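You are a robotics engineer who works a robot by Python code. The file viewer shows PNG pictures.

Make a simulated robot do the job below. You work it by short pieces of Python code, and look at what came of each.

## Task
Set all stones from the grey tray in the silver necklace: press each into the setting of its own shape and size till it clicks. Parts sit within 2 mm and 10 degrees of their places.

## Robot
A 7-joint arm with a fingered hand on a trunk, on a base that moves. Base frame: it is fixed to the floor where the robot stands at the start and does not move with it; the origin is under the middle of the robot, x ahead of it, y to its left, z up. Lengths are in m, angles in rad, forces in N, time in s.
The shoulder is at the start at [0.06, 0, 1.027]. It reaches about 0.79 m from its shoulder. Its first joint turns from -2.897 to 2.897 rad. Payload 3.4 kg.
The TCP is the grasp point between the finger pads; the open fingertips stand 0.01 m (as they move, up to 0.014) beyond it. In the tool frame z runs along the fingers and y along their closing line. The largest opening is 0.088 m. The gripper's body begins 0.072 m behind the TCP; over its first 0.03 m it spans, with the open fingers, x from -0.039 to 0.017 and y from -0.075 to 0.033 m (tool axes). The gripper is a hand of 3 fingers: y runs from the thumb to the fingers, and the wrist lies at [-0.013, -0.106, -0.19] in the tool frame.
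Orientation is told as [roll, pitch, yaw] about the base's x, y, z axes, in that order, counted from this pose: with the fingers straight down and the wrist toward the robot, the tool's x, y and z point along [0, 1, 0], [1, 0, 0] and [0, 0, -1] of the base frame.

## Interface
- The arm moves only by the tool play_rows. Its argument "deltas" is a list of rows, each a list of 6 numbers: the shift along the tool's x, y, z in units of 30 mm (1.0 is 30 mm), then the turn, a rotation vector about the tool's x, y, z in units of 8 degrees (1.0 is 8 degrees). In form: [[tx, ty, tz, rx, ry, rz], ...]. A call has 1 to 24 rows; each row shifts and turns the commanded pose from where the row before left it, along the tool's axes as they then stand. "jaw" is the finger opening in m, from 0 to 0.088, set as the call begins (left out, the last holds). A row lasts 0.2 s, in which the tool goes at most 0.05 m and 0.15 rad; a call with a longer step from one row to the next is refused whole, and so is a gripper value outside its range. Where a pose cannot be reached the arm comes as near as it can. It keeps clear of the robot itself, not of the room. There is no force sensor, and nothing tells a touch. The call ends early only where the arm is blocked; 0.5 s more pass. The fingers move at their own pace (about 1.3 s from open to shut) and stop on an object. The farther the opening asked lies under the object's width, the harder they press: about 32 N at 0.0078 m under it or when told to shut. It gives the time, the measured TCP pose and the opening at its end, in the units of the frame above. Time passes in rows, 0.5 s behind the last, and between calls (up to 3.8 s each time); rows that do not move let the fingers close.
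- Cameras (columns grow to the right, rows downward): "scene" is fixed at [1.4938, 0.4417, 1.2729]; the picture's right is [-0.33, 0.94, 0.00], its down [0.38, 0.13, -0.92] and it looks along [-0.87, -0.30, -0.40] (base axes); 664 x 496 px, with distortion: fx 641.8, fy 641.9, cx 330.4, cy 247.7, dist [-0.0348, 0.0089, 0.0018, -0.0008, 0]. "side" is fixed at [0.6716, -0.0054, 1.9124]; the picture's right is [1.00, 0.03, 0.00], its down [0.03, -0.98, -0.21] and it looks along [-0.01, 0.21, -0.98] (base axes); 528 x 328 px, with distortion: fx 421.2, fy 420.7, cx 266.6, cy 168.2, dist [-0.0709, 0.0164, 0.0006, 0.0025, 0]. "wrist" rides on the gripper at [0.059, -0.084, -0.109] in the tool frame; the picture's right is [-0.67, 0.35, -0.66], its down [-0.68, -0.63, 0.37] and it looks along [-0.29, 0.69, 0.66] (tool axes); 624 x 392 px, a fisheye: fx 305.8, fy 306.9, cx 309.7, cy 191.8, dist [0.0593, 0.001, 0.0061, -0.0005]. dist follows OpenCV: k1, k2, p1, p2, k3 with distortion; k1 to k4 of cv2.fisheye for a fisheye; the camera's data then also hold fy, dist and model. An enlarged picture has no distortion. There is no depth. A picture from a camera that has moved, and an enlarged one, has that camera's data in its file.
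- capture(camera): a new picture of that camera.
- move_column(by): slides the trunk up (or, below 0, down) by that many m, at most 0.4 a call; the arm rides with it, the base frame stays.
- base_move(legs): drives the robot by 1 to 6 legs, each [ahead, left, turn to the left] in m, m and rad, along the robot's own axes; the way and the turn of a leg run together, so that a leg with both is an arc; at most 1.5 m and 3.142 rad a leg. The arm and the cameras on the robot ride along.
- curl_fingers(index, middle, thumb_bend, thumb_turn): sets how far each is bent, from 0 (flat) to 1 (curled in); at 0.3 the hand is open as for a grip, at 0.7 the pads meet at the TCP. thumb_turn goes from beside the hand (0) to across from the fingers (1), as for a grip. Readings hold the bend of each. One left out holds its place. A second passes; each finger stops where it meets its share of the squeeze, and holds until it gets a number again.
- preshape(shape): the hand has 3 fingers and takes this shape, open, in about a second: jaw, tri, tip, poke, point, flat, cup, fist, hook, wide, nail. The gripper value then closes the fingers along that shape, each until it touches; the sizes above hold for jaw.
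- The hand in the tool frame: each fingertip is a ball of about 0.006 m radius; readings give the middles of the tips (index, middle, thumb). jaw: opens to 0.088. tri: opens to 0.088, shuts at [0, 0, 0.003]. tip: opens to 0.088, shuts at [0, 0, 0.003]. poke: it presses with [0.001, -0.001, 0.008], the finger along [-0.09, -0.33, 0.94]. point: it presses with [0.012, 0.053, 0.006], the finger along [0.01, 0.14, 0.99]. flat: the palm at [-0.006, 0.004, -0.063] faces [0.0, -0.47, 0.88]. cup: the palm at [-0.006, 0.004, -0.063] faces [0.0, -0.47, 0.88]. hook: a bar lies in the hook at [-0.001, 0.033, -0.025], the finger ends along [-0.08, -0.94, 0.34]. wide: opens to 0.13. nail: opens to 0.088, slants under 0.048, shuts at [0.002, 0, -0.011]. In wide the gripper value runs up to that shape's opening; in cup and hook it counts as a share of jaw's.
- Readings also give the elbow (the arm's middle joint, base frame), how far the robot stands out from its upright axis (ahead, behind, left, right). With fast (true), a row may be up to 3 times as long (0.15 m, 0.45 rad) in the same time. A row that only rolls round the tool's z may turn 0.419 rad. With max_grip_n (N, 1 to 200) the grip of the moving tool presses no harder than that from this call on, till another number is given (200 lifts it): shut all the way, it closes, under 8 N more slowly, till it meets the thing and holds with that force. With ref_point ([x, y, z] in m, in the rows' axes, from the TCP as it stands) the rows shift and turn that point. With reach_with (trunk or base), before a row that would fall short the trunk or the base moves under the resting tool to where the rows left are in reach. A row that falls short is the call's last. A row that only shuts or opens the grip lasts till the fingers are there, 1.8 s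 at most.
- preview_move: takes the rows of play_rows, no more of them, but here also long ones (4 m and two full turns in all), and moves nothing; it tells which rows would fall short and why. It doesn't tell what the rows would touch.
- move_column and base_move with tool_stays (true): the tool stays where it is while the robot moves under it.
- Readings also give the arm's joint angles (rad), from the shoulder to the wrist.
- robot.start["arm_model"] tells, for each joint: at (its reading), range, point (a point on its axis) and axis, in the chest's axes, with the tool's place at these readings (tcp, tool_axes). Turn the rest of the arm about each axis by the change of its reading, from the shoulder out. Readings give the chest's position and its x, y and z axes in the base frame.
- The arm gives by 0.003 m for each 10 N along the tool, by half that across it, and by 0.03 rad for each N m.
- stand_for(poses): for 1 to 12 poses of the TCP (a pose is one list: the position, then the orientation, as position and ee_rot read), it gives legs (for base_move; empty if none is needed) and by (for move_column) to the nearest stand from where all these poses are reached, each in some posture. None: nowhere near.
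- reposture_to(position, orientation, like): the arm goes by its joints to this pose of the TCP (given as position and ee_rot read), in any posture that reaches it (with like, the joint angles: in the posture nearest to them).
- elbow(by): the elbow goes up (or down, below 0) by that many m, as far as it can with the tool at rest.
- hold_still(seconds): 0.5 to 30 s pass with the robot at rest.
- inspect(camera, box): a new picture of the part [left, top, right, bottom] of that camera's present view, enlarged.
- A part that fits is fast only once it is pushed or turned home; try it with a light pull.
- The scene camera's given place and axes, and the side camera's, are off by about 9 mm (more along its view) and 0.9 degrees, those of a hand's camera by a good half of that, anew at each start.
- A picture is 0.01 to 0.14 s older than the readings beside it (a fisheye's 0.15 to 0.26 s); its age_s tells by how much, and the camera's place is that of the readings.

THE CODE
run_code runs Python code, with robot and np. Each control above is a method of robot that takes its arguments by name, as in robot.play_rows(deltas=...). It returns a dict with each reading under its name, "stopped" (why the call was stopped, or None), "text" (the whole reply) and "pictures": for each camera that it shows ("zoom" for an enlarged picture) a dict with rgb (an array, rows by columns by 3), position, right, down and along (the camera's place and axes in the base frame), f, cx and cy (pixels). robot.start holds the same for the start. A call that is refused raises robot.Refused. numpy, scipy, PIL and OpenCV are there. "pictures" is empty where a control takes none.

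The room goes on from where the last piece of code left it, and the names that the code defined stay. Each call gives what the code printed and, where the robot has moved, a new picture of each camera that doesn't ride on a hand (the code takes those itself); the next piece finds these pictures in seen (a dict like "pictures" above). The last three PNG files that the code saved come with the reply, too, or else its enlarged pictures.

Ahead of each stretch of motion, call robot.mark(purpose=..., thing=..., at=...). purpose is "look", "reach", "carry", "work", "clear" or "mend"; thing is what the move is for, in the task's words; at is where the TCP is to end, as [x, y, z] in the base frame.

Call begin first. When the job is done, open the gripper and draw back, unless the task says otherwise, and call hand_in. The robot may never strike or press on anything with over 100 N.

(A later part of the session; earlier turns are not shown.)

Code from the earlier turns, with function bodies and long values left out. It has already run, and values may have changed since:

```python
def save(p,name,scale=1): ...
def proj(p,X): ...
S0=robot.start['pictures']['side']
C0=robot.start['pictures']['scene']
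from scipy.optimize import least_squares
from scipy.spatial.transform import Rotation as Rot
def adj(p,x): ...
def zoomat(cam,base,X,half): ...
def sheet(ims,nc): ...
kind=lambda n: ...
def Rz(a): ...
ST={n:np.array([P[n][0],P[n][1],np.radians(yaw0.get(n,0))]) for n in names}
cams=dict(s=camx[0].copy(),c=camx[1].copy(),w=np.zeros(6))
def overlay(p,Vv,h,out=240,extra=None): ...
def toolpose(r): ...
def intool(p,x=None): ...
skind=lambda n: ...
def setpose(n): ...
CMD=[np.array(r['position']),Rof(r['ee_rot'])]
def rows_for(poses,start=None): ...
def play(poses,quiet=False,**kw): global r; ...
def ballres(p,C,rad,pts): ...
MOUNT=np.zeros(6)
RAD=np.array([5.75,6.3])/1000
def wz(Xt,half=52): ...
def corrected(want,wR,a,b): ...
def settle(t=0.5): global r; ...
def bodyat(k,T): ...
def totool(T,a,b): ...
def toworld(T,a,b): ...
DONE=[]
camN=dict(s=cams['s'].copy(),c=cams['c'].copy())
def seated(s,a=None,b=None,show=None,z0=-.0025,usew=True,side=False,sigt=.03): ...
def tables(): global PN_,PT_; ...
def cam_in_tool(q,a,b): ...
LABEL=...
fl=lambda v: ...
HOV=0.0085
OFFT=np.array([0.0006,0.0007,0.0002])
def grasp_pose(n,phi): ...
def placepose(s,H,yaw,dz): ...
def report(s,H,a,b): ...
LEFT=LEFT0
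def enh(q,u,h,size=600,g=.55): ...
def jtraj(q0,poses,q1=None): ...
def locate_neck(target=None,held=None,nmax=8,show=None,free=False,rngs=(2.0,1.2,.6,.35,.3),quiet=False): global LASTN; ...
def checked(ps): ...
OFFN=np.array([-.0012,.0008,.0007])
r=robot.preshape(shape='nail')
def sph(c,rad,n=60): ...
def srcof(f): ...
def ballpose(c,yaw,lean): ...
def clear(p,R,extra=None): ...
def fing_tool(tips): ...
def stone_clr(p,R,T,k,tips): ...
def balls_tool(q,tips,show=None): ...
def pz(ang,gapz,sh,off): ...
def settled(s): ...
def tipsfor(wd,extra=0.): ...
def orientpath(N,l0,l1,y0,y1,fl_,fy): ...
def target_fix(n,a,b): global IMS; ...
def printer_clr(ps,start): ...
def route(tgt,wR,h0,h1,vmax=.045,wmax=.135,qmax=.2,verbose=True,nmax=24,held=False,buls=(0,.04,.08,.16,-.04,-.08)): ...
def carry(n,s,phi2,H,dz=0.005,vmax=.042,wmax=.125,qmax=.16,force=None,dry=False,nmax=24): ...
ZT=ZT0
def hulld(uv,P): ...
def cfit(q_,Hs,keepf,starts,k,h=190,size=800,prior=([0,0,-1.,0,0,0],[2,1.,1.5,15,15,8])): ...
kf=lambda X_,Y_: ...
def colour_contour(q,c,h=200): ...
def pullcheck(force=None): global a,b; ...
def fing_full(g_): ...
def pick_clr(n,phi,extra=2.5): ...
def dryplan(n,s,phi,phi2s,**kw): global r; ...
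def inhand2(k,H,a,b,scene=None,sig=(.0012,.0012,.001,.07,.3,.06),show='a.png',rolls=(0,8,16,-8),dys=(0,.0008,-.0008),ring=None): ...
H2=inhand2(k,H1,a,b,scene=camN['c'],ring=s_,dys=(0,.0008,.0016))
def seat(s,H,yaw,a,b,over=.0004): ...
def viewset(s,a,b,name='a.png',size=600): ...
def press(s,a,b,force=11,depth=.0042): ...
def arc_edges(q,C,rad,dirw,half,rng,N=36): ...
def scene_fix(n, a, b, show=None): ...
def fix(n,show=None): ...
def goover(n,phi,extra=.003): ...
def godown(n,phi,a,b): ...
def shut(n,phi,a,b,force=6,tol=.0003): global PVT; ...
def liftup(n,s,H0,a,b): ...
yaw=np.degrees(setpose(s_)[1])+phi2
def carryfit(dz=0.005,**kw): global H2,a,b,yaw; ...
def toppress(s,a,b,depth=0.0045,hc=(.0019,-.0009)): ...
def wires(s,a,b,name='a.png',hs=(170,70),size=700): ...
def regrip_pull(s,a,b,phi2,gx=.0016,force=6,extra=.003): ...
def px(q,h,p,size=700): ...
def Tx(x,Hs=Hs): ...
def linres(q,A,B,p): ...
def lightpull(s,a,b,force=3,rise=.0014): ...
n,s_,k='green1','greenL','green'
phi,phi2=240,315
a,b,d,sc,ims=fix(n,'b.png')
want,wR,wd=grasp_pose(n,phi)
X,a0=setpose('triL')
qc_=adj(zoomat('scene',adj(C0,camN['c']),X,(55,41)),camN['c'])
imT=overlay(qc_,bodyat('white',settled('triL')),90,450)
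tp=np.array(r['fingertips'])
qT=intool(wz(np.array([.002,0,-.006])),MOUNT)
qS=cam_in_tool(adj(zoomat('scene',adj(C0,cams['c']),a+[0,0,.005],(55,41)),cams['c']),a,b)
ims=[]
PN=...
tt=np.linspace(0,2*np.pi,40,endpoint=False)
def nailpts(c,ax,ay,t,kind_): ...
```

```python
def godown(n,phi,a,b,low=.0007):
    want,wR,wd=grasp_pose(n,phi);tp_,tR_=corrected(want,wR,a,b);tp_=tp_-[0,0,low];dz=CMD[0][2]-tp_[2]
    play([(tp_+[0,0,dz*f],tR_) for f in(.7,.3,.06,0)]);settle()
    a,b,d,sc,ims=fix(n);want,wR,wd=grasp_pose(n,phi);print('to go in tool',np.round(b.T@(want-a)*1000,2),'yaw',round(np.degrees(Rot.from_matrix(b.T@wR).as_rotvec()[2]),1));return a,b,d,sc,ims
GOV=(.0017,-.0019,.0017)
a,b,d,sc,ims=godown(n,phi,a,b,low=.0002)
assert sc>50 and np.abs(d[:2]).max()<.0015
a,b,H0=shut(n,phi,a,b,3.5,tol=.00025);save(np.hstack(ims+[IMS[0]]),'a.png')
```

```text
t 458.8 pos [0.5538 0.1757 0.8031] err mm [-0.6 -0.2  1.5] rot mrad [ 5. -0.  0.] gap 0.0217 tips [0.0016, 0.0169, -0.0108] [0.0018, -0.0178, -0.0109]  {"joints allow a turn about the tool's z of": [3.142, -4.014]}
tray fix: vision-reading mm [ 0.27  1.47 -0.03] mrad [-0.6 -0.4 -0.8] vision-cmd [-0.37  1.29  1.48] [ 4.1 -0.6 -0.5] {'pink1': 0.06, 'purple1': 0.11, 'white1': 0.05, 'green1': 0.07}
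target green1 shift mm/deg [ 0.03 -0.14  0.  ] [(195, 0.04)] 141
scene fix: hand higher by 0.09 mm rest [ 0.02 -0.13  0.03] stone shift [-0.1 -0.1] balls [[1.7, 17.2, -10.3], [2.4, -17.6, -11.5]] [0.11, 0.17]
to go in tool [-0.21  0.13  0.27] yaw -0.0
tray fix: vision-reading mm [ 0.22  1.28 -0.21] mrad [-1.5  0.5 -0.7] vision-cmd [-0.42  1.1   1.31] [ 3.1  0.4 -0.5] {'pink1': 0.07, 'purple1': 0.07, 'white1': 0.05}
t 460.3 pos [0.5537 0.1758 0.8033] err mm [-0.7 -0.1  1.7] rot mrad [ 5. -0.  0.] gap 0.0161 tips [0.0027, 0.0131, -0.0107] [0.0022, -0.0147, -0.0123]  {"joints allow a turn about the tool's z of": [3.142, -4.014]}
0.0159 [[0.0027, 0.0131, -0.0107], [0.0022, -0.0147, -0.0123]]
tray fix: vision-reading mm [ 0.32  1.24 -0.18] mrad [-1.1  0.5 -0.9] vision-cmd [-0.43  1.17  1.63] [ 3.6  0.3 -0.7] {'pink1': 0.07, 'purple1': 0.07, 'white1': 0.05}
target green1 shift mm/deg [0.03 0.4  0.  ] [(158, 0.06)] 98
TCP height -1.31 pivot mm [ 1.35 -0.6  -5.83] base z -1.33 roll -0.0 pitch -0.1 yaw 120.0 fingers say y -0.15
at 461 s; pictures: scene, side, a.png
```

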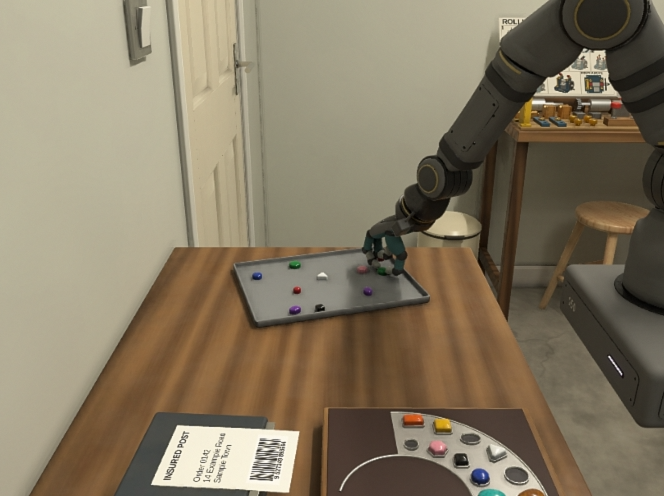

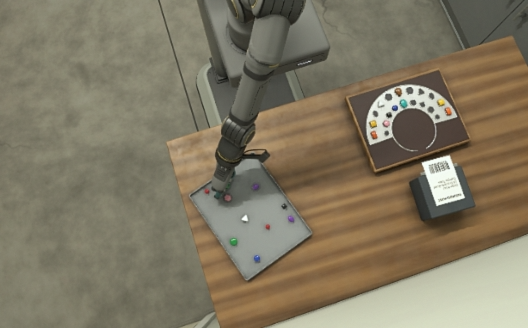

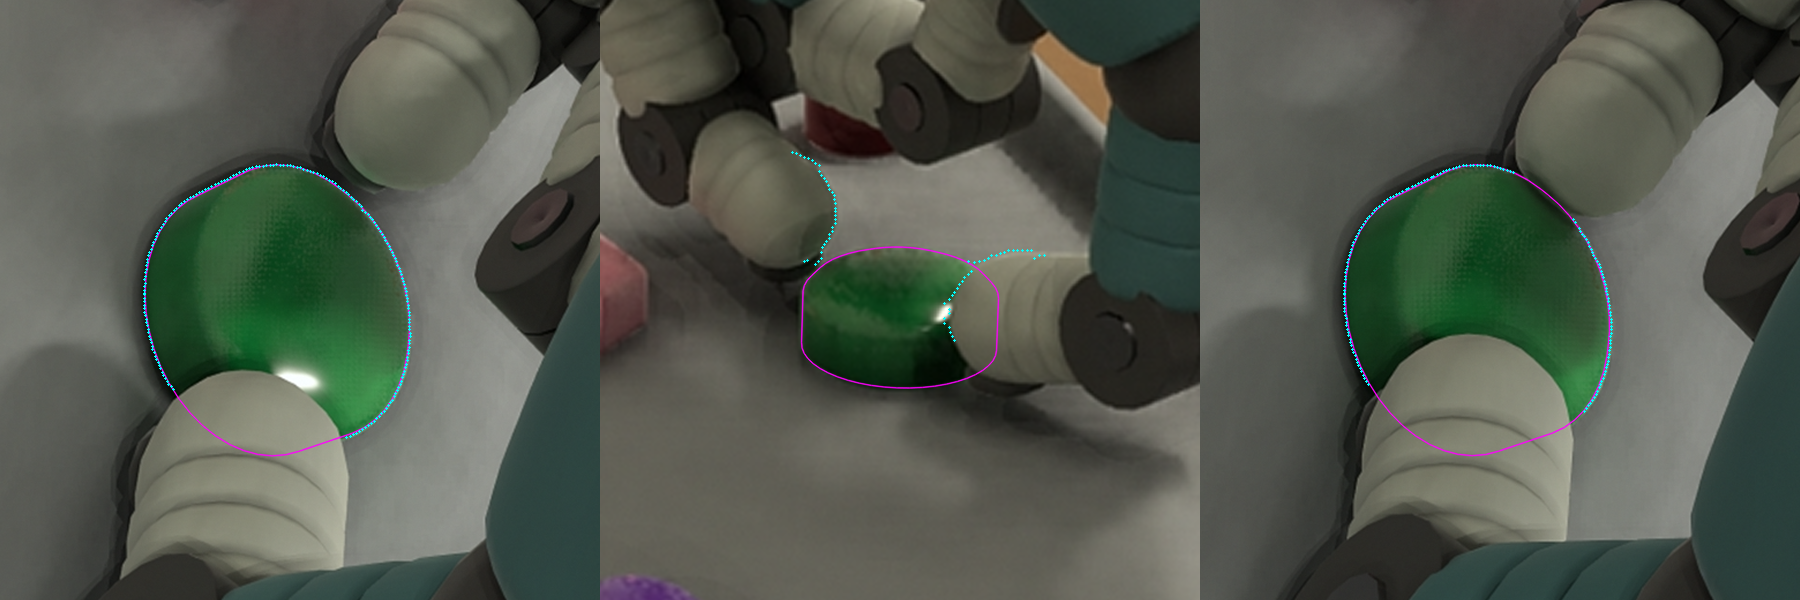

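```python
a,b,H1=liftup(n,s_,H0,a,b);print(r['finger_gap'],r['fingertips'][::2])
```

```text
t 461.8 pos [0.5536 0.1767 0.8168] err mm [-0.8  0.8  0.2] rot mrad [ 4. -2.  0.] gap 0.0156 tips [0.0027, 0.0131, -0.0107] [0.0022, -0.0147, -0.0123]  {"joints allow a turn about the tool's z of": [3.142, 0.0]}
tray fix: vision-reading mm [ 0.61 -0.19 -0.03] mrad [-0.7  1.  -0.5] vision-cmd [-0.34  0.53  0.09] [ 3.  -0.9 -0.3] {'pink1': 0.07, 'purple1': 0.06, 'white1': 0.03, 'green2': 0.02}
   pivot mm [ 1.66 -1.11 -6.01] base z -1.51 roll -0.5 pitch -0.9 yaw 120.0 [(160, 0.02), (42, 0.06)] 155
0.0156 [[0.0027, 0.0131, -0.0107], [0.0022, -0.0147, -0.0123]]
at 462 s; pictures: scene, side, a.png
```

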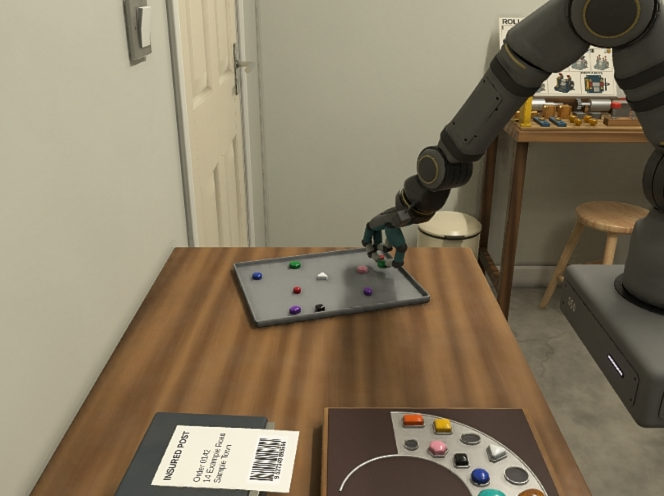

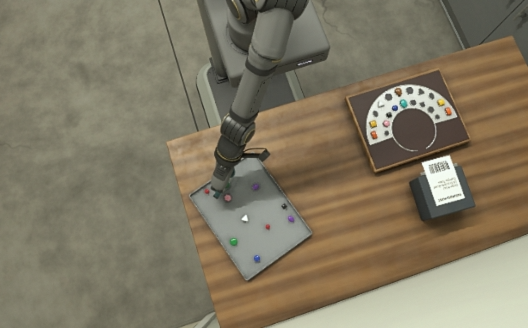

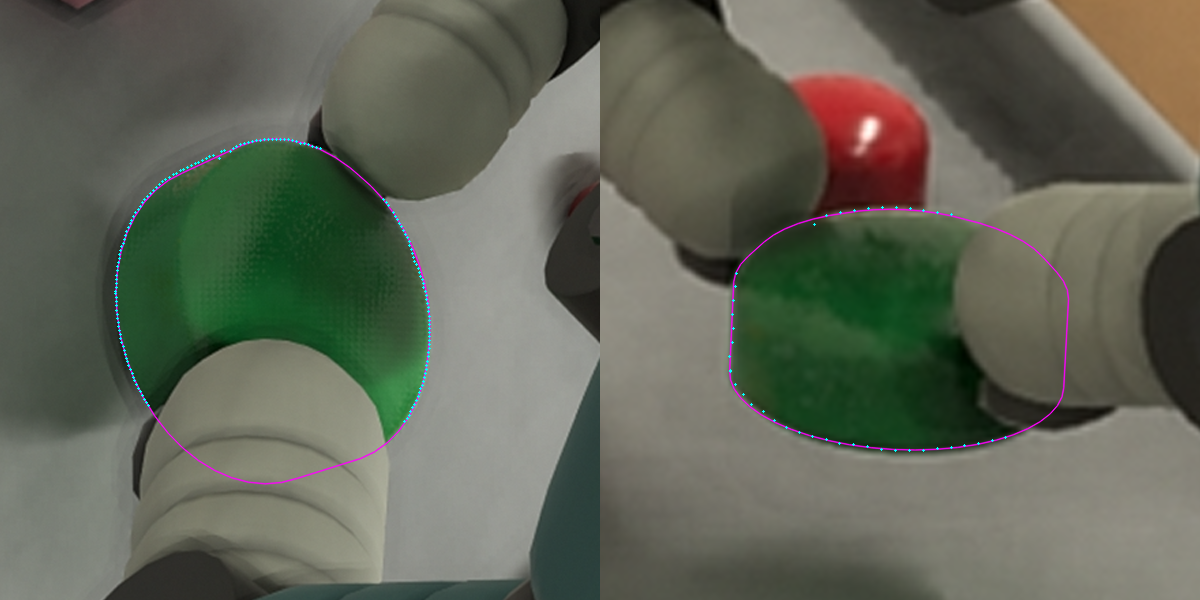

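```python
carryfit()
```

```text
route 19 rows bulge 0.16 turn 0.02 0.96 top 0.862 max joint step 0.16 margin 0.21 end [-0.61  0.31  0.17  2.26  0.38 -0.08 -0.42] printer 119 bias [0.03 0.18 0.05] zmax 0.05 xrange -0.0 0.06
t 466.6 pos [0.9914 0.4306 0.8334] err mm [1.8 0.7 1.3] rot mrad [ 1.  3. -7.] gap 0.0144 tips [0.0019, 0.0133, -0.0092] [0.0032, -0.0147, -0.0119]  {"joints allow a turn about the tool's z of": [0.0, 0.0]}
neck fix: vision-reading mm [-2.65 -0.77 -0.22] mrad [-1.2 -0.8  3.9] vision-cmd [-1.04 -0.1   1.05] [ 0.   1.9 -3.3] sd [0.04 0.05 0.05] {'greenL': (42, 0.05), 'ovalL': (86, 0.03), 'greenR': (163, 0.03), 'blueR': (128, 0.04), 'triR': (152, 0.04), 'drop': (35, 0.08), 'blueL': (6, 0.07), 'teal': (10, 0.02)}
gap 0.0144 joints [-0.625, 0.305, 0.147, 2.264, 0.34, -0.073, -0.379]
   pivot mm [ 2.36 -0.68 -5.28] base z -0.80 roll -3.0 pitch 3.5 yaw 119.8 [(152, 0.03), (80, 0.04)] 168
   pivot mm [ 2.36 -0.68 -5.28] base z -0.80 roll -3.1 pitch 3.5 yaw 119.8 [(152, 0.03), (80, 0.05)] 167
   pivot mm [ 2.36 -0.68 -5.29] base z -0.80 roll -2.8 pitch 3.6 yaw 119.8 [(152, 0.03), (80, 0.05)] 166
fingers say y -0.05 [[0.0019, 0.0133, -0.0092], [0.0032, -0.0147, -0.0119]]
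stone vs greenL (tool x,y; height) mm [-0.06  0.83  4.59] yaw 0
at 467 s; pictures: scene, side, a.png
```

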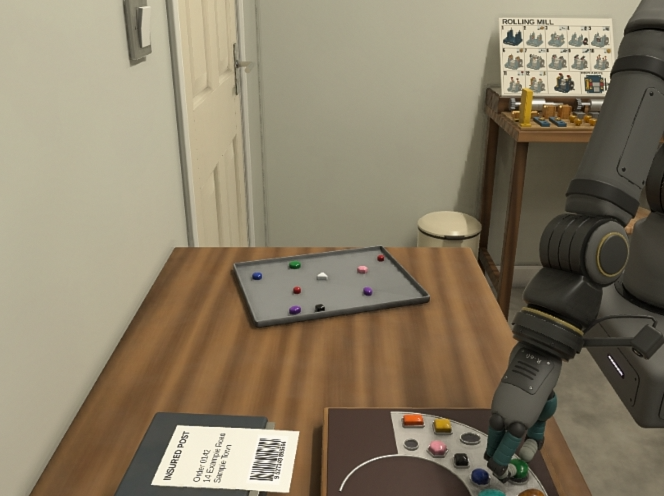

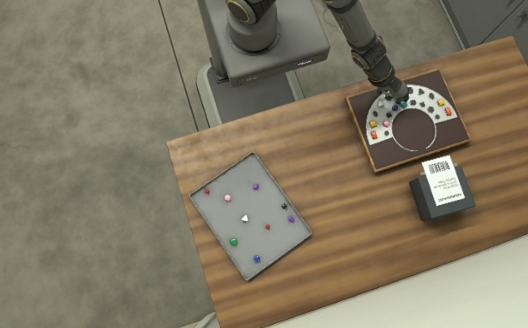

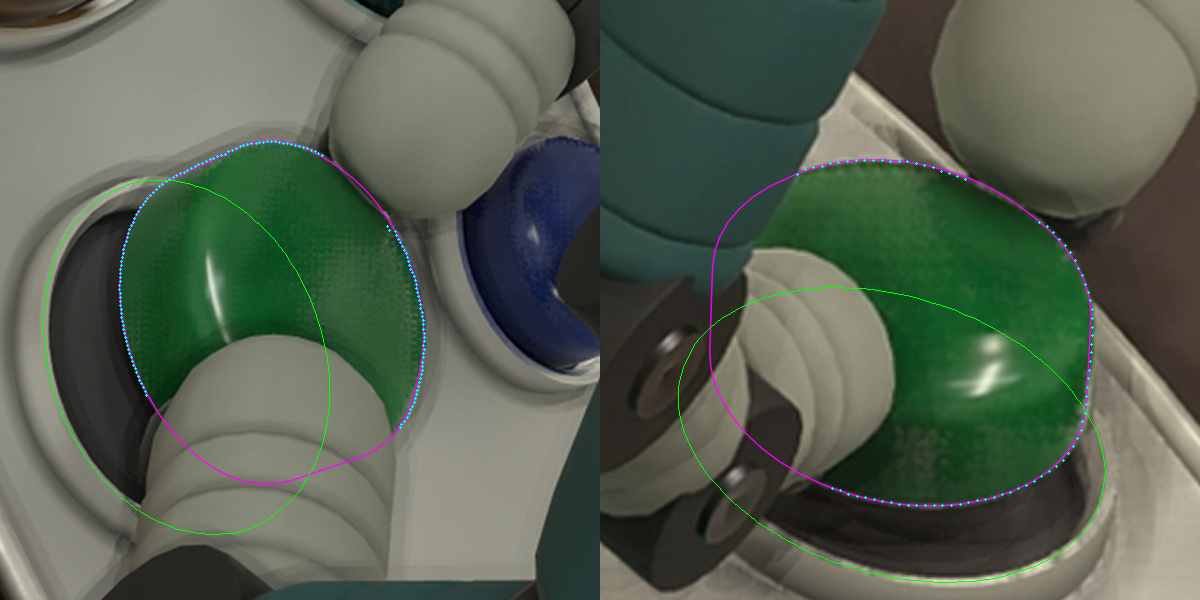

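```python
print(robot.preview_move(deltas=rows_for([(CMD[0]-[0,0,.012],CMD[1])]))['text'][:120])
PVT=np.array([.0019,H2[0][1],-.0053])
a,b=seat(s_,H2,yaw,a,b,over=0);x=seated(s_,a,b,z0=-.001);im1=viewset(s_,a,b,None)
if x[2]<-.0007 and np.abs(x[3:5]).max()<.05:
    a,b=press(s_,a,b,force=11,depth=.0046);x=seated(s_,a,b,z0=-.002);im1+=viewset(s_,a,b,None)
save(sheet(im1,2),'a.png')
```

```text
every row is in reach
fingertips at the last pose, as now bent (base frame): [[1.002, 0.427, 0.83], [0.984, 0.426, 0.864
t 468.7 pos [0.9892 0.4308 0.8245] err mm [ 0.3  0.5 -0.9] rot mrad [-1.  4.  1.] gap 0.0142 tips [0.0024, 0.0117, -0.0104] [0.0023, -0.0149, -0.0106]  {"joints allow a turn about the tool's z of": [0.0, -3.665]}
neck fix: vision-reading mm [-1.36 -0.75  2.32] mrad [-0.4 -0.5  1.5] vision-cmd [-1.12 -0.18  1.19] [-1.8  3.2  2. ] sd [0.04 0.05 0.05] {'greenL': (20, 0.06), 'ovalL': (84, 0.03), 'greenR': (159, 0.03), 'blueR': (131, 0.02), 'triR': (148, 0.03), 'drop': (44, 0.07), 'teal': (8, 0.02)}
TCP over rim -2.72 err in tool [-0.11 -0.04 -0.14] 0.0143 [[0.0024, 0.0117, -0.0104], [0.0023, -0.0149, -0.0106]]
seated greenL mm [-0.07  0.04 -2.21] rot deg [-1.3 -0.7 -0.2] [(58, 0.04), (37, 0.12)]
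t 470.3 pos [0.9895 0.4302 0.8259] err mm [ 0.6 -0.1  5.1] rot mrad [-1. -1.  1.] gap 0.0149 tips [0.0022, 0.0123, -0.0101] [0.0017, -0.0148, -0.0111]  {"joints allow a turn about the tool's z of": [0.0, -3.665]}
neck fix: vision-reading mm [-1.8  -0.13 -0.08] mrad [-1.3 -0.6  2.1] vision-cmd [-1.06 -0.35  4.9 ] [-1.7  0.4  2.6] sd [0.04 0.05 0.05] {'greenL': (20, 0.05), 'ovalL': (82, 0.03), 'greenR': (163, 0.03), 'blueR': (122, 0.04), 'triR': (148, 0.05), 'drop': (41, 0.05), 'teal': (10, 0.01)}
TCP over rim -3.62 0.015 [[0.0022, 0.0123, -0.0101], [0.0017, -0.0148, -0.0111]]
seated greenL mm [-0.15  0.13 -2.06] rot deg [-0.9 -0.6 -0.1] [(59, 0.03), (28, 0.16)]
at 471 s; pictures: scene, side, a.png
```

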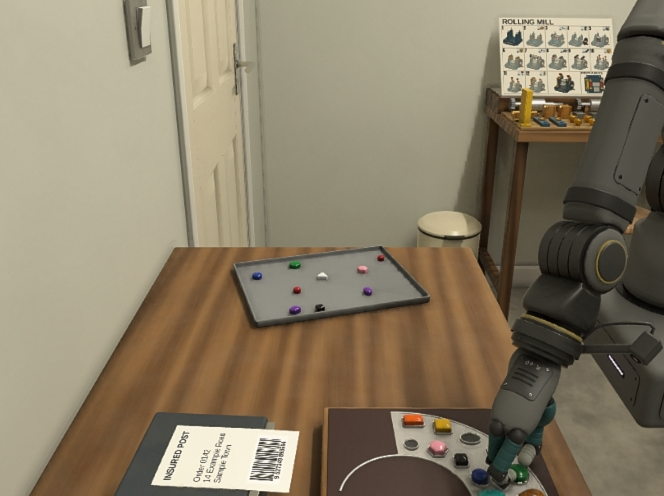

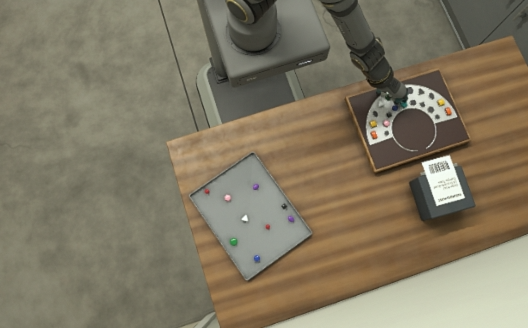

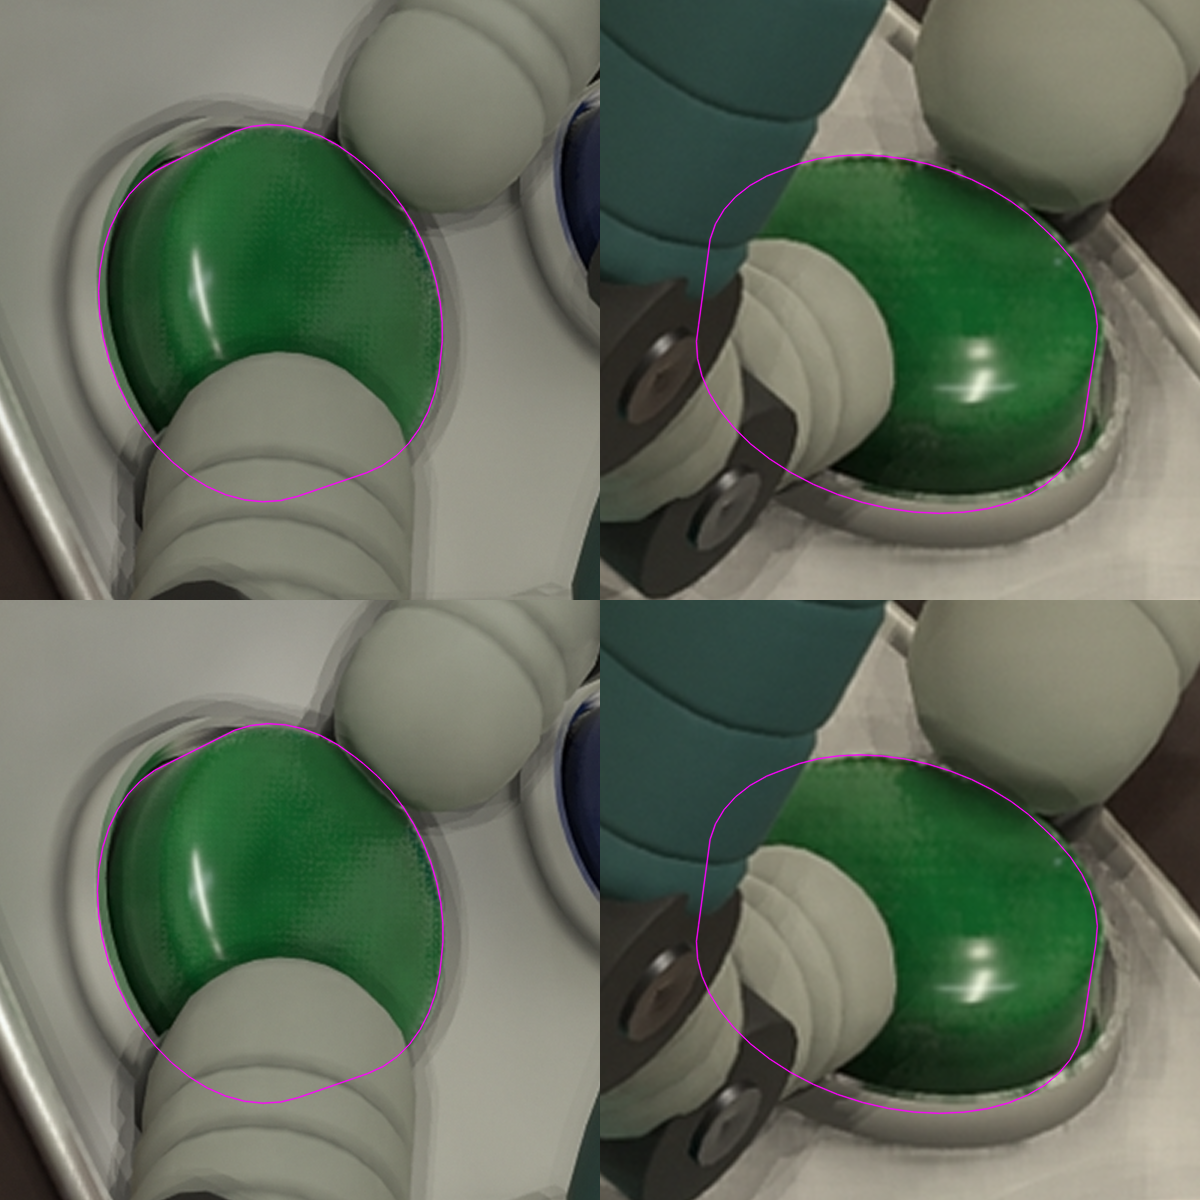

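```python
def lightpull(s,a,b,base,force=3.5,rise=.0024):
    X,a0=setpose(s);pre=max(0,(a-CMD[0])[2]-base);p0=CMD[0].copy()
    robot.mark(purpose='work',thing='light pull on the '+LABEL[skind(s)],at=fl(a+[0,0,rise]))
    play([(p0+[0,0,z],CMD[1]) for z in(pre*.7,pre+rise*.3,pre+rise)],max_grip_n=force);settle()
    a1,b=locate_neck(held=(skind(s),totool(settled(s),*toolpose(r))));print('hand rose',round((a1-a)[2]*1000,2),'TCP over rim',round((a1-X)[2]*1000,2),'gap',r['finger_gap'],r['fingertips'][::2])
    return a1,b
a,b=lightpull(s_,a,b,.001);x=seated(s_,a,b,z0=-.0015);viewset(s_,a,b)
```

```text
t 471.9 pos [0.9891 0.4298 0.8266] err mm [ 0.2 -0.5 -0.5] rot mrad [2. 6. 1.] gap 0.014 tips [0.0018, 0.0114, -0.0095] [0.0016, -0.0146, -0.0116]  {"joints allow a turn about the tool's z of": [0.0, -3.665]}
neck fix: vision-reading mm [-1.69  0.28  0.62] mrad [-0.3 -2.9  2.4] vision-cmd [-1.45 -0.34  0.2 ] [0.  4.4 2.9] sd [0.04 0.05 0.05] {'greenL': (20, 0.05), 'ovalL': (83, 0.03), 'greenR': (164, 0.03), 'blueR': (124, 0.03), 'triR': (148, 0.06), 'drop': (41, 0.06), 'teal': (10, 0.01)}
hand rose 1.6 TCP over rim -2.02 gap 0.014 [[0.0018, 0.0114, -0.0095], [0.0016, -0.0146, -0.0116]]
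seated greenL mm [-0.11 -0.04 -2.25] rot deg [-1.4 -0.4  0. ] [(60, 0.03), (47, 0.11)]
at 472 s; pictures: scene, side, a.png
```

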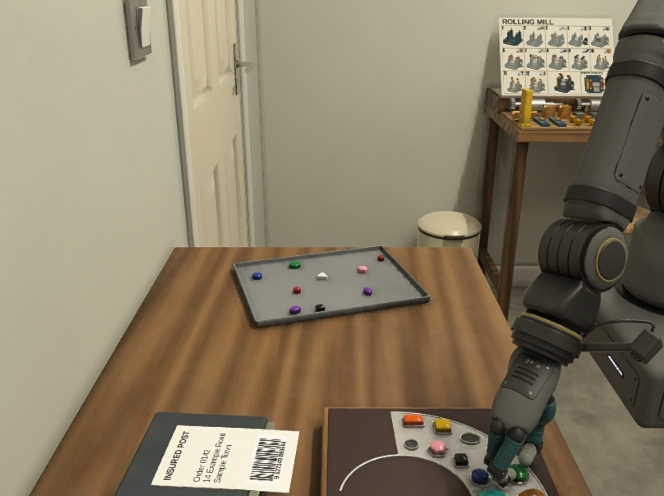

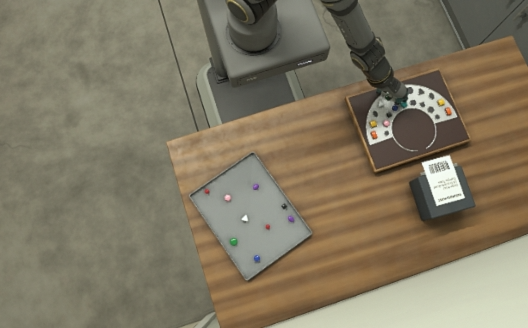

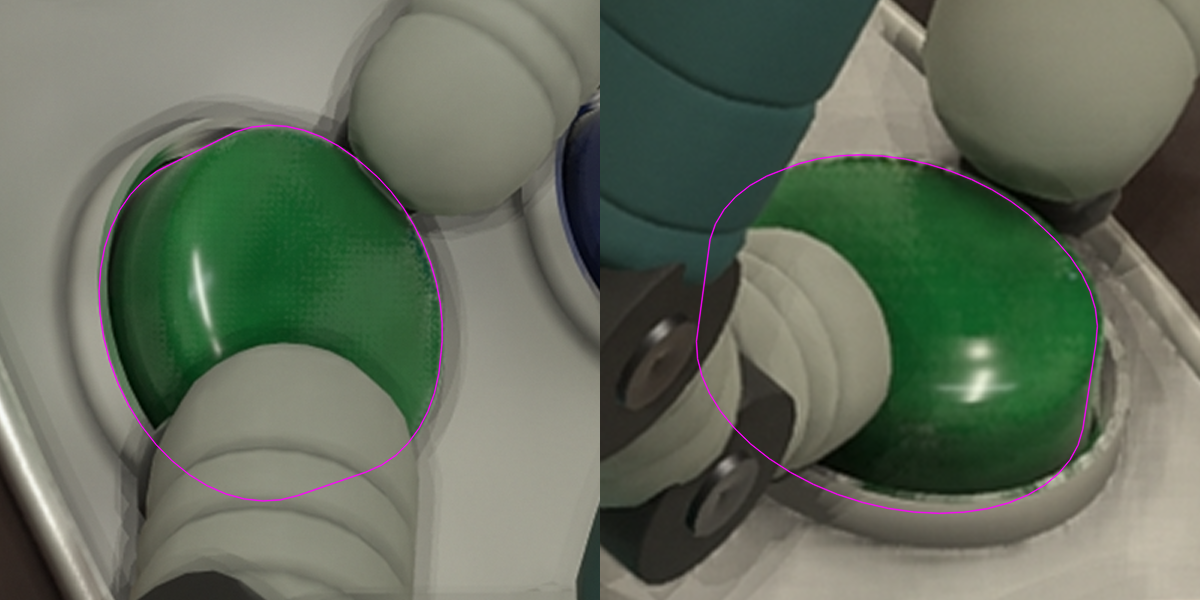

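```python
DONE.append(s_);tables();TILT=0
FAST=dict(vmax=.047,wmax=.14,qmax=.19)
def dryplan(n,s,phi,phi2s,**kw):
    global r
    keep=(CMD[0].copy(),CMD[1].copy(),r);k=kind(n)
    try:
        want,wR,wd=grasp_pose(n,phi);print('approach',end=' ');ps=route(want+[0,0,HOV]-OFFT,wR,.035,.045,vmax=.048,wmax=.145)
        q=jtraj(np.array(r['joint angles']),ps+[(want,wR)])[-1];H=totool((np.r_[ST[n][:2],ZT],Rz(ST[n][2])),want,wR)
        r=dict(r);r['joint angles']=list(q);CMD[0],CMD[1]=want,wR
        for ph2 in phi2s:
            w2,R2=placepose(s,H,np.degrees(setpose(s)[1])+ph2,.005);print('  carry',ph2,end=' ')
            try: route(w2-OFFN,R2,.045,.03,**dict(dict(FAST,held=.4),**kw))
            except Exception as e: print('none',e)
    finally: CMD[0],CMD[1],r=keep
n,s_,k='blue2','blueR','blue';GOV=(.0011,-.0020,.0017)
for ph in(240,255,270): print(ph,pick_clr(n,ph,3));dryplan(n,s_,ph,(240,270,300))
```

```text
240 {'rim': 10.5, 'floor': 1.9}
approach route 17 rows bulge 0.04 turn 0.02 0.96 top 0.883 max joint step 0.2 margin 0.28 end [-0.27  1.2  -0.9   1.15  0.62  0.57  0.46] printer 111 bias [ 0.04  0.29 -0.06] zmax 0.07 xrange -0.03 0.04
  carry 240 route 17 rows bulge 0.08 turn 0.25 0.97 top 0.862 max joint step 0.15 margin 0.8 end [-1.84  1.19 -1.2   1.56  0.51  0.93  1.27] printer 72 bias [ 0.3   0.06 -0.02] zmax -0.0 xrange 0.0 0.3
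  carry 270 route 17 rows bulge 0 turn 0.02 0.7 top 0.87 max joint step 0.17 margin 0.47 end [-1.86  0.96 -1.1   1.83  0.53  0.47  0.71] printer 74 bias [ 0.18  0.3  -0.17] zmax -0.0 xrange 0.0 0.18
  carry 300 route 17 rows bulge 0 turn 0.02 0.96 top 0.87 max joint step 0.17 margin 0.45 end [-1.42  0.58 -0.61  1.96  0.43  0.1   0.05] printer 72 bias [ 0.13  0.31 -0.17] zmax -0.0 xrange 0.0 0.13
255 {'rim': 5.5, 'floor': 1.9}
approach route 16 rows bulge 0 turn 0.02 0.96 top 0.883 max joint step 0.17 margin 0.26 end [-0.11  1.05 -0.62  1.23  0.55  0.4   0.1 ] printer 120 bias [ 0.02  0.29 -0.03] zmax 0.02 xrange -0.04 0.04
  carry 240 route 17 rows bulge 0 turn 0.02 0.7 top 0.87 max joint step 0.18 margin 0.61 end [-1.83  1.16 -1.17  1.56  0.46  0.92  1.29] printer 86 bias [ 0.31  0.14 -0.03] zmax 0.02 xrange 0.0 0.31
  carry 270 route 17 rows bulge 0 turn 0.02 0.7 top 0.87 max joint step 0.18 margin 0.47 end [-1.84  0.92 -1.06  1.83  0.44  0.45  0.77] printer 74 bias [ 0.16  0.27 -0.09] zmax -0.0 xrange 0.0 0.16
  carry 300 route 17 rows bulge 0 turn 0.02 0.96 top 0.87 max joint step 0.16 margin 0.45 end [-1.4   0.57 -0.59  1.96  0.34  0.1   0.13] printer 72 bias [ 0.09  0.29 -0.1 ] zmax -0.0 xrange -0.0 0.1
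270 {'rim': 2.4, 'floor': 1.9}
approach route 16 rows bulge 0 turn 0.02 0.96 top 0.883 max joint step 0.2 margin 0.26 end [ 0.15  0.96 -0.26  1.25  0.43  0.33 -0.25] printer 120 bias [ 0.07  0.3  -0.04] zmax 0.0 xrange -0.02 0.08
  carry 240 route 17 rows bulge 0.16 turn 0.25 0.97 top 0.87 max joint step 0.19 margin 0.81 end [-1.78  1.07 -1.06  1.56  0.29  0.89  1.4 ] printer 55 bias [0.27 0.09 0.13] zmax 0.13 xrange 0.0 0.27
  carry 270 route 18 rows bulge 0 turn 0.02 0.7 top 0.87 max joint step 0.18 margin 0.47 end [-1.81  0.88 -1.01  1.83  0.33  0.44  0.86] printer 74 bias [ 0.15  0.24 -0.  ] zmax 0.02 xrange 0.0 0.15
  carry 300 route 17 rows bulge 0 turn 0.02 0.96 top 0.87 max joint step 0.18 margin 0.44 end [-1.38  0.56 -0.56  1.96  0.22  0.09  0.25] printer 72 bias [ 0.08  0.28 -0.04] zmax -0.0 xrange -0.0 0.09
at 472 s; pictures: none, as the robot has not moved
```

```python
def goover(n,phi,extra=.003):
    global JAW
    want,wR,wd=grasp_pose(n,phi);ps=route(want+[0,0,HOV]-OFFT,wR,.035,.045,vmax=.048,wmax=.145);checked(ps)
    robot.mark(purpose='reach',thing=LABEL[kind(n)],at=fl(want));JAW=float(max(wd+extra,r['finger_gap']+.0042))
    play(ps,jaw=JAW);settle()
def grab(force=3.5,low=.0005,extra=.003):
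    global a,b,H0
    goover(n,phi,extra);a,b,d,sc,ims=fix(n)
    if sc<35 or np.abs(d[:2]).max()>.0015: save(np.hstack(ims),'a.png');print('TARGET NOT AS EXPECTED');return False
    a,b,d,sc,ims=godown(n,phi,a,b,low)
    if sc<30 or np.abs(d[:2]).max()>.002: save(np.hstack(ims),'a.png');print('TARGET NOT AS EXPECTED');return False
    a,b,H0=shut(n,phi,a,b,force,tol=.0003);save(np.hstack(ims+[IMS[0]]),'a.png');return True
phi,phi2=255,300;grab()
```

```text
route 16 rows bulge 0 turn 0.02 0.96 top 0.883 max joint step 0.17 margin 0.26 end [-0.11  1.05 -0.62  1.23  0.55  0.4   0.1 ] printer 120 bias [ 0.02  0.29 -0.03] zmax 0.02 xrange -0.04 0.04
t 476.7 pos [ 0.6429 -0.0096  0.8103] err mm [ 0.1  1.8 -0.8] rot mrad [1. 2. 2.] gap 0.0196 tips [0.0024, 0.0148, -0.0107] [0.0021, -0.0156, -0.0117]  {"joints allow a turn about the tool's z of": [0.873, -1.222]}
tray fix: vision-reading mm [-1.01 -0.23  0.26] mrad [-0.1 -0.6 -0.7] vision-cmd [-0.67  1.43 -0.33] [ 0.8 -0.9  0.8] {'green2': 0.03, 'blue2': 0.02}
target blue2 shift mm/deg [-0.01  0.02 -0.  ] [(142, 0.03)] 125
scene fix: hand higher by 0.35 mm rest [ 0.04 -0.23  0.04] stone shift [0.05 0.01] balls [[1.8, 15.4, -10.3], [1.6, -15.7, -11.7]] [0.15, 0.08]
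t 478.3 pos [ 0.6435 -0.0099  0.8017] err mm [-0.3  2.4 -0.6] rot mrad [ 2. -1.  2.] gap 0.0196 tips [0.0024, 0.0148, -0.0107] [0.0021, -0.0156, -0.0117]  {"joints allow a turn about the tool's z of": [0.873, -1.222]}
tray fix: vision-reading mm [-0.88 -0.38  0.33] mrad [-0.2 -0.8 -0.7] vision-cmd [-1.27  2.01 -0.04] [ 1.6 -1.9  1.7] {'green2': 0.03, 'blue2': 0.03}
target blue2 shift mm/deg [-0.01  0.03  0.  ] [(139, 0.04)] 101
scene fix: hand higher by 0.50 mm rest [ 0.03 -0.33  0.04] stone shift [0.11 0.05] balls [[1.8, 15.5, -10.3], [1.5, -15.6, -11.6]] [0.11, 0.16]
to go in tool [ 0.64  0.54 -0.06] yaw 0.1
tray fix: vision-reading mm [-1.22 -0.38  0.01] mrad [-0.2 -0.   0.3] vision-cmd [-1.61  2.02 -0.36] [ 1.5 -1.2  2.7] {'green2': 0.03}
t 480.1 pos [ 0.643  -0.0101  0.8035] err mm [-1.4  2.4  1.2] rot mrad [ 2. -1.  2.] gap 0.0115 tips [0.0036, 0.0102, -0.0105] [0.0017, -0.0145, -0.011]  {"joints allow a turn about the tool's z of": [0.873, -1.222]}
0.0112 [[0.0036, 0.0102, -0.0105], [0.0017, -0.0145, -0.011]]
tray fix: vision-reading mm [-0.1  -0.29 -1.02] mrad [-0.4 -0.2  0.1] vision-cmd [-1.41  2.07  0.32] [ 1.4 -1.3  2.5] {'green2': 0.03}
target blue2 shift mm/deg [1.   1.13 0.  ] [(108, 0.04)] 74
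TCP height -1.38 pivot mm [ 1.6  -1.11 -5.89] base z -1.39 roll 0.1 pitch -0.1 yaw 104.9 fingers say y -1.5
at 481 s; pictures: scene, side, a.png
```

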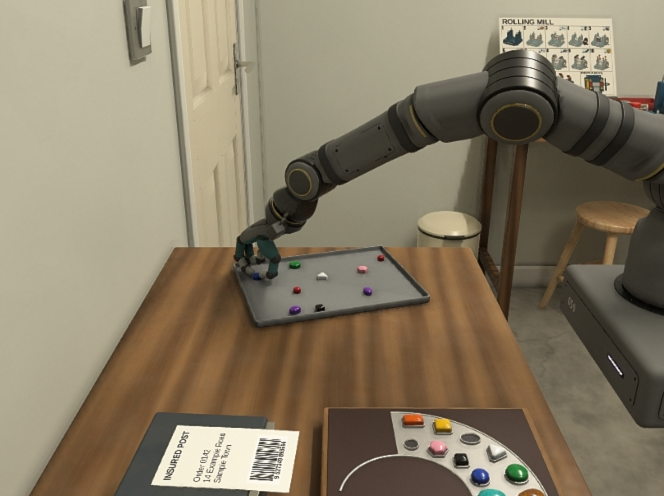

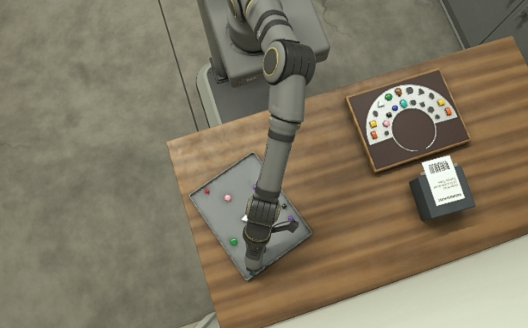

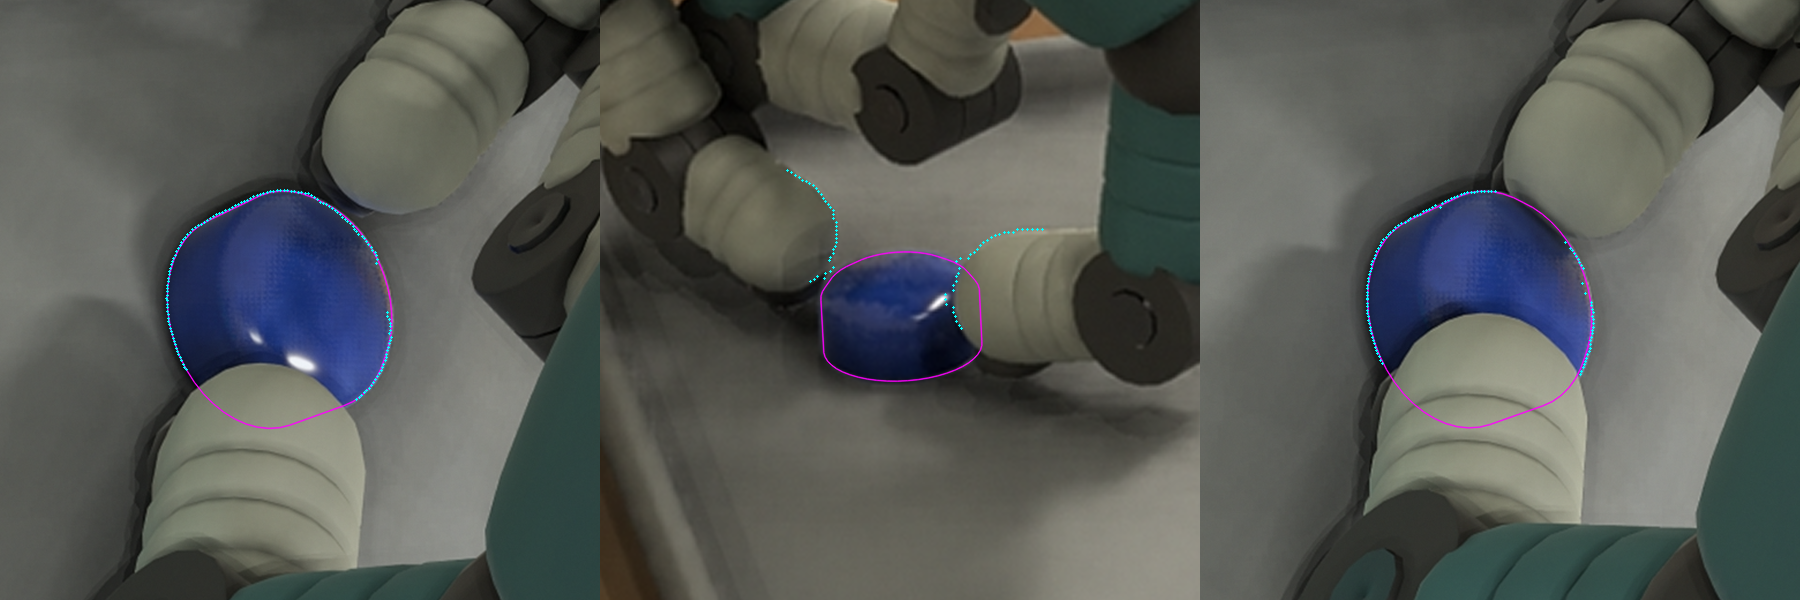

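```python
def carry2(dz=.005,**kw):
    global a,b,yaw,H2,PVT
    yaw=np.degrees(setpose(s_)[1])+phi2;Hc=(H0[0]+[0,0,.0005],H0[1]);want,wR=placepose(s_,Hc,yaw,dz)
    ps=route(want-OFFN,wR,.045,.03,**dict(dict(FAST,held=.4),**kw));checked(ps);assert len(ps)<=24
    robot.mark(purpose='carry',thing=LABEL[k],at=fl(want-[0,0,dz+.002]));LEFT.remove(n)
    play(ps);settle();a,b=locate_neck(held=(k,Hc),free=True);print('gap',r['finger_gap'],'joints',r['joint angles'])
    H2=inhand2(k,Hc,a,b,scene=camN['c'],ring=s_,sig=(.001,.0008,.0008,.06,.25,.06));tp=r['fingertips'];print('fingers say y',round((tp[0][1]+tp[2][1])*500+.65,2),tp[::2])
    PVT=np.array([.0019,PVT[1],-.0053]);return report(s_,H2,a,b)
carry2()
```

```text
route 17 rows bulge 0 turn 0.02 0.96 top 0.871 max joint step 0.17 margin 0.45 end [-1.4   0.57 -0.59  1.96  0.35  0.1   0.12] printer 71 bias [ 0.09  0.3  -0.11] zmax 0.0 xrange -0.0 0.09
t 484.8 pos [1.0562 0.4185 0.833 ] err mm [-0.1  1.6  0.2] rot mrad [-0.  1. -1.] gap 0.01 tips [0.0015, 0.0107, -0.0102] [0.002, -0.0129, -0.0117]  {"joints allow a turn about the tool's z of": [2.269, -2.793]}
neck fix: vision-reading mm [-1.8   0.49 -0.12] mrad [-1.8 -0.   3.2] vision-cmd [-1.8   1.58  0.43] [-1.9  1.4  1.8] sd [0.04 0.06 0.1 ] {'blueR': (33, 0.04), 'blackR': (118, 0.06), 'greenR': (161, 0.03), 'triR': (138, 0.06), 'hexR': (148, 0.04), 'ovalR': (129, 0.03)}
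gap 0.01 joints [-1.396, 0.562, -0.579, 1.97, 0.281, 0.093, 0.185]
   pivot mm [ 2.62 -1.51 -5.75] base z -1.28 roll 5.7 pitch 1.5 yaw 105.2 [(118, 0.02)] 100
   pivot mm [ 2.5  -1.27 -5.46] base z -0.99 roll 6.2 pitch 1.2 yaw 105.2 [(118, 0.02)] 95
   pivot mm [ 2.38 -1.02 -5.16] base z -0.70 roll 6.7 pitch 0.9 yaw 105.2 [(118, 0.04)] 89
fingers say y -0.45 [[0.0015, 0.0107, -0.0102], [0.002, -0.0129, -0.0117]]
stone vs blueR (tool x,y; height) mm [ 1.17 -1.39  5.16] yaw 0
at 485 s; pictures: scene, side, a.png
```

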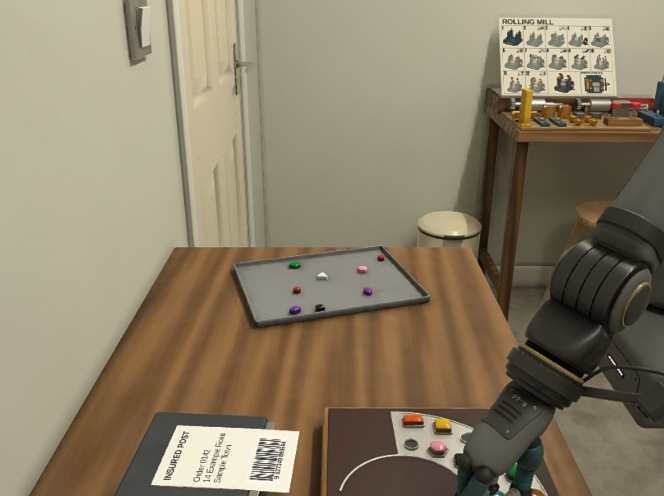

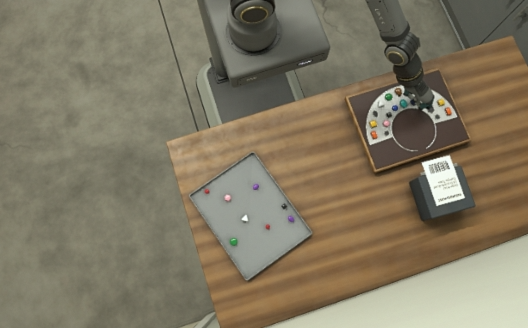

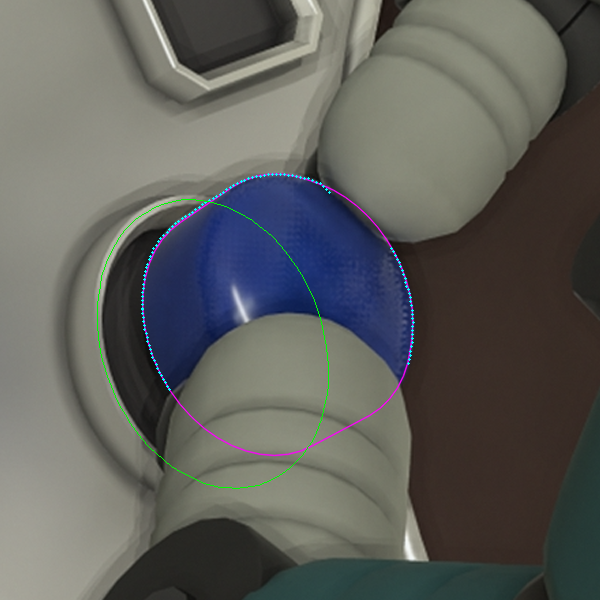

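```python
Xw=toworld(H2,a,b)[0];qs2=adj(zoomat('side',adj(S0,camN['s']),Xw,(44,27)),camN['s'])
qT=intool(wz(np.array([.002,0,-.010])),MOUNT)
def ballsY(qT,tips):
    Bt=[]
    for i,z0,dw in((0,-.0102,[.6,-.3,.75]),(2,-.0116,[0,1,-.2])):
        C=np.array([.002,tips[i][1],z0]);C0_=C.copy()
        for rng in(1.3,.7,.35):
            ew=arc_edges(qT,C,RAD[i//2],np.array(dw,float),65,rng)
            C=least_squares(lambda C:np.r_[ballres(qT,C,RAD[i//2],ew)/(rng/4)*.5,(C-C0_)/[.001,.001,.0003]],C,loss='cauchy',x_scale=1e-3).x
        Bt.append(C)
    return np.array(Bt)
print(ballsY(qT,r['fingertips'])*1000)
save(overlay(qs2,bodyat(k,toworld(H2,a,b)),70,700),'a.png')
```

```text
[[  2.5336  10.4423 -10.1909]
 [  2.4396 -12.9487 -11.6261]]
at 485 s; pictures: a.png
```

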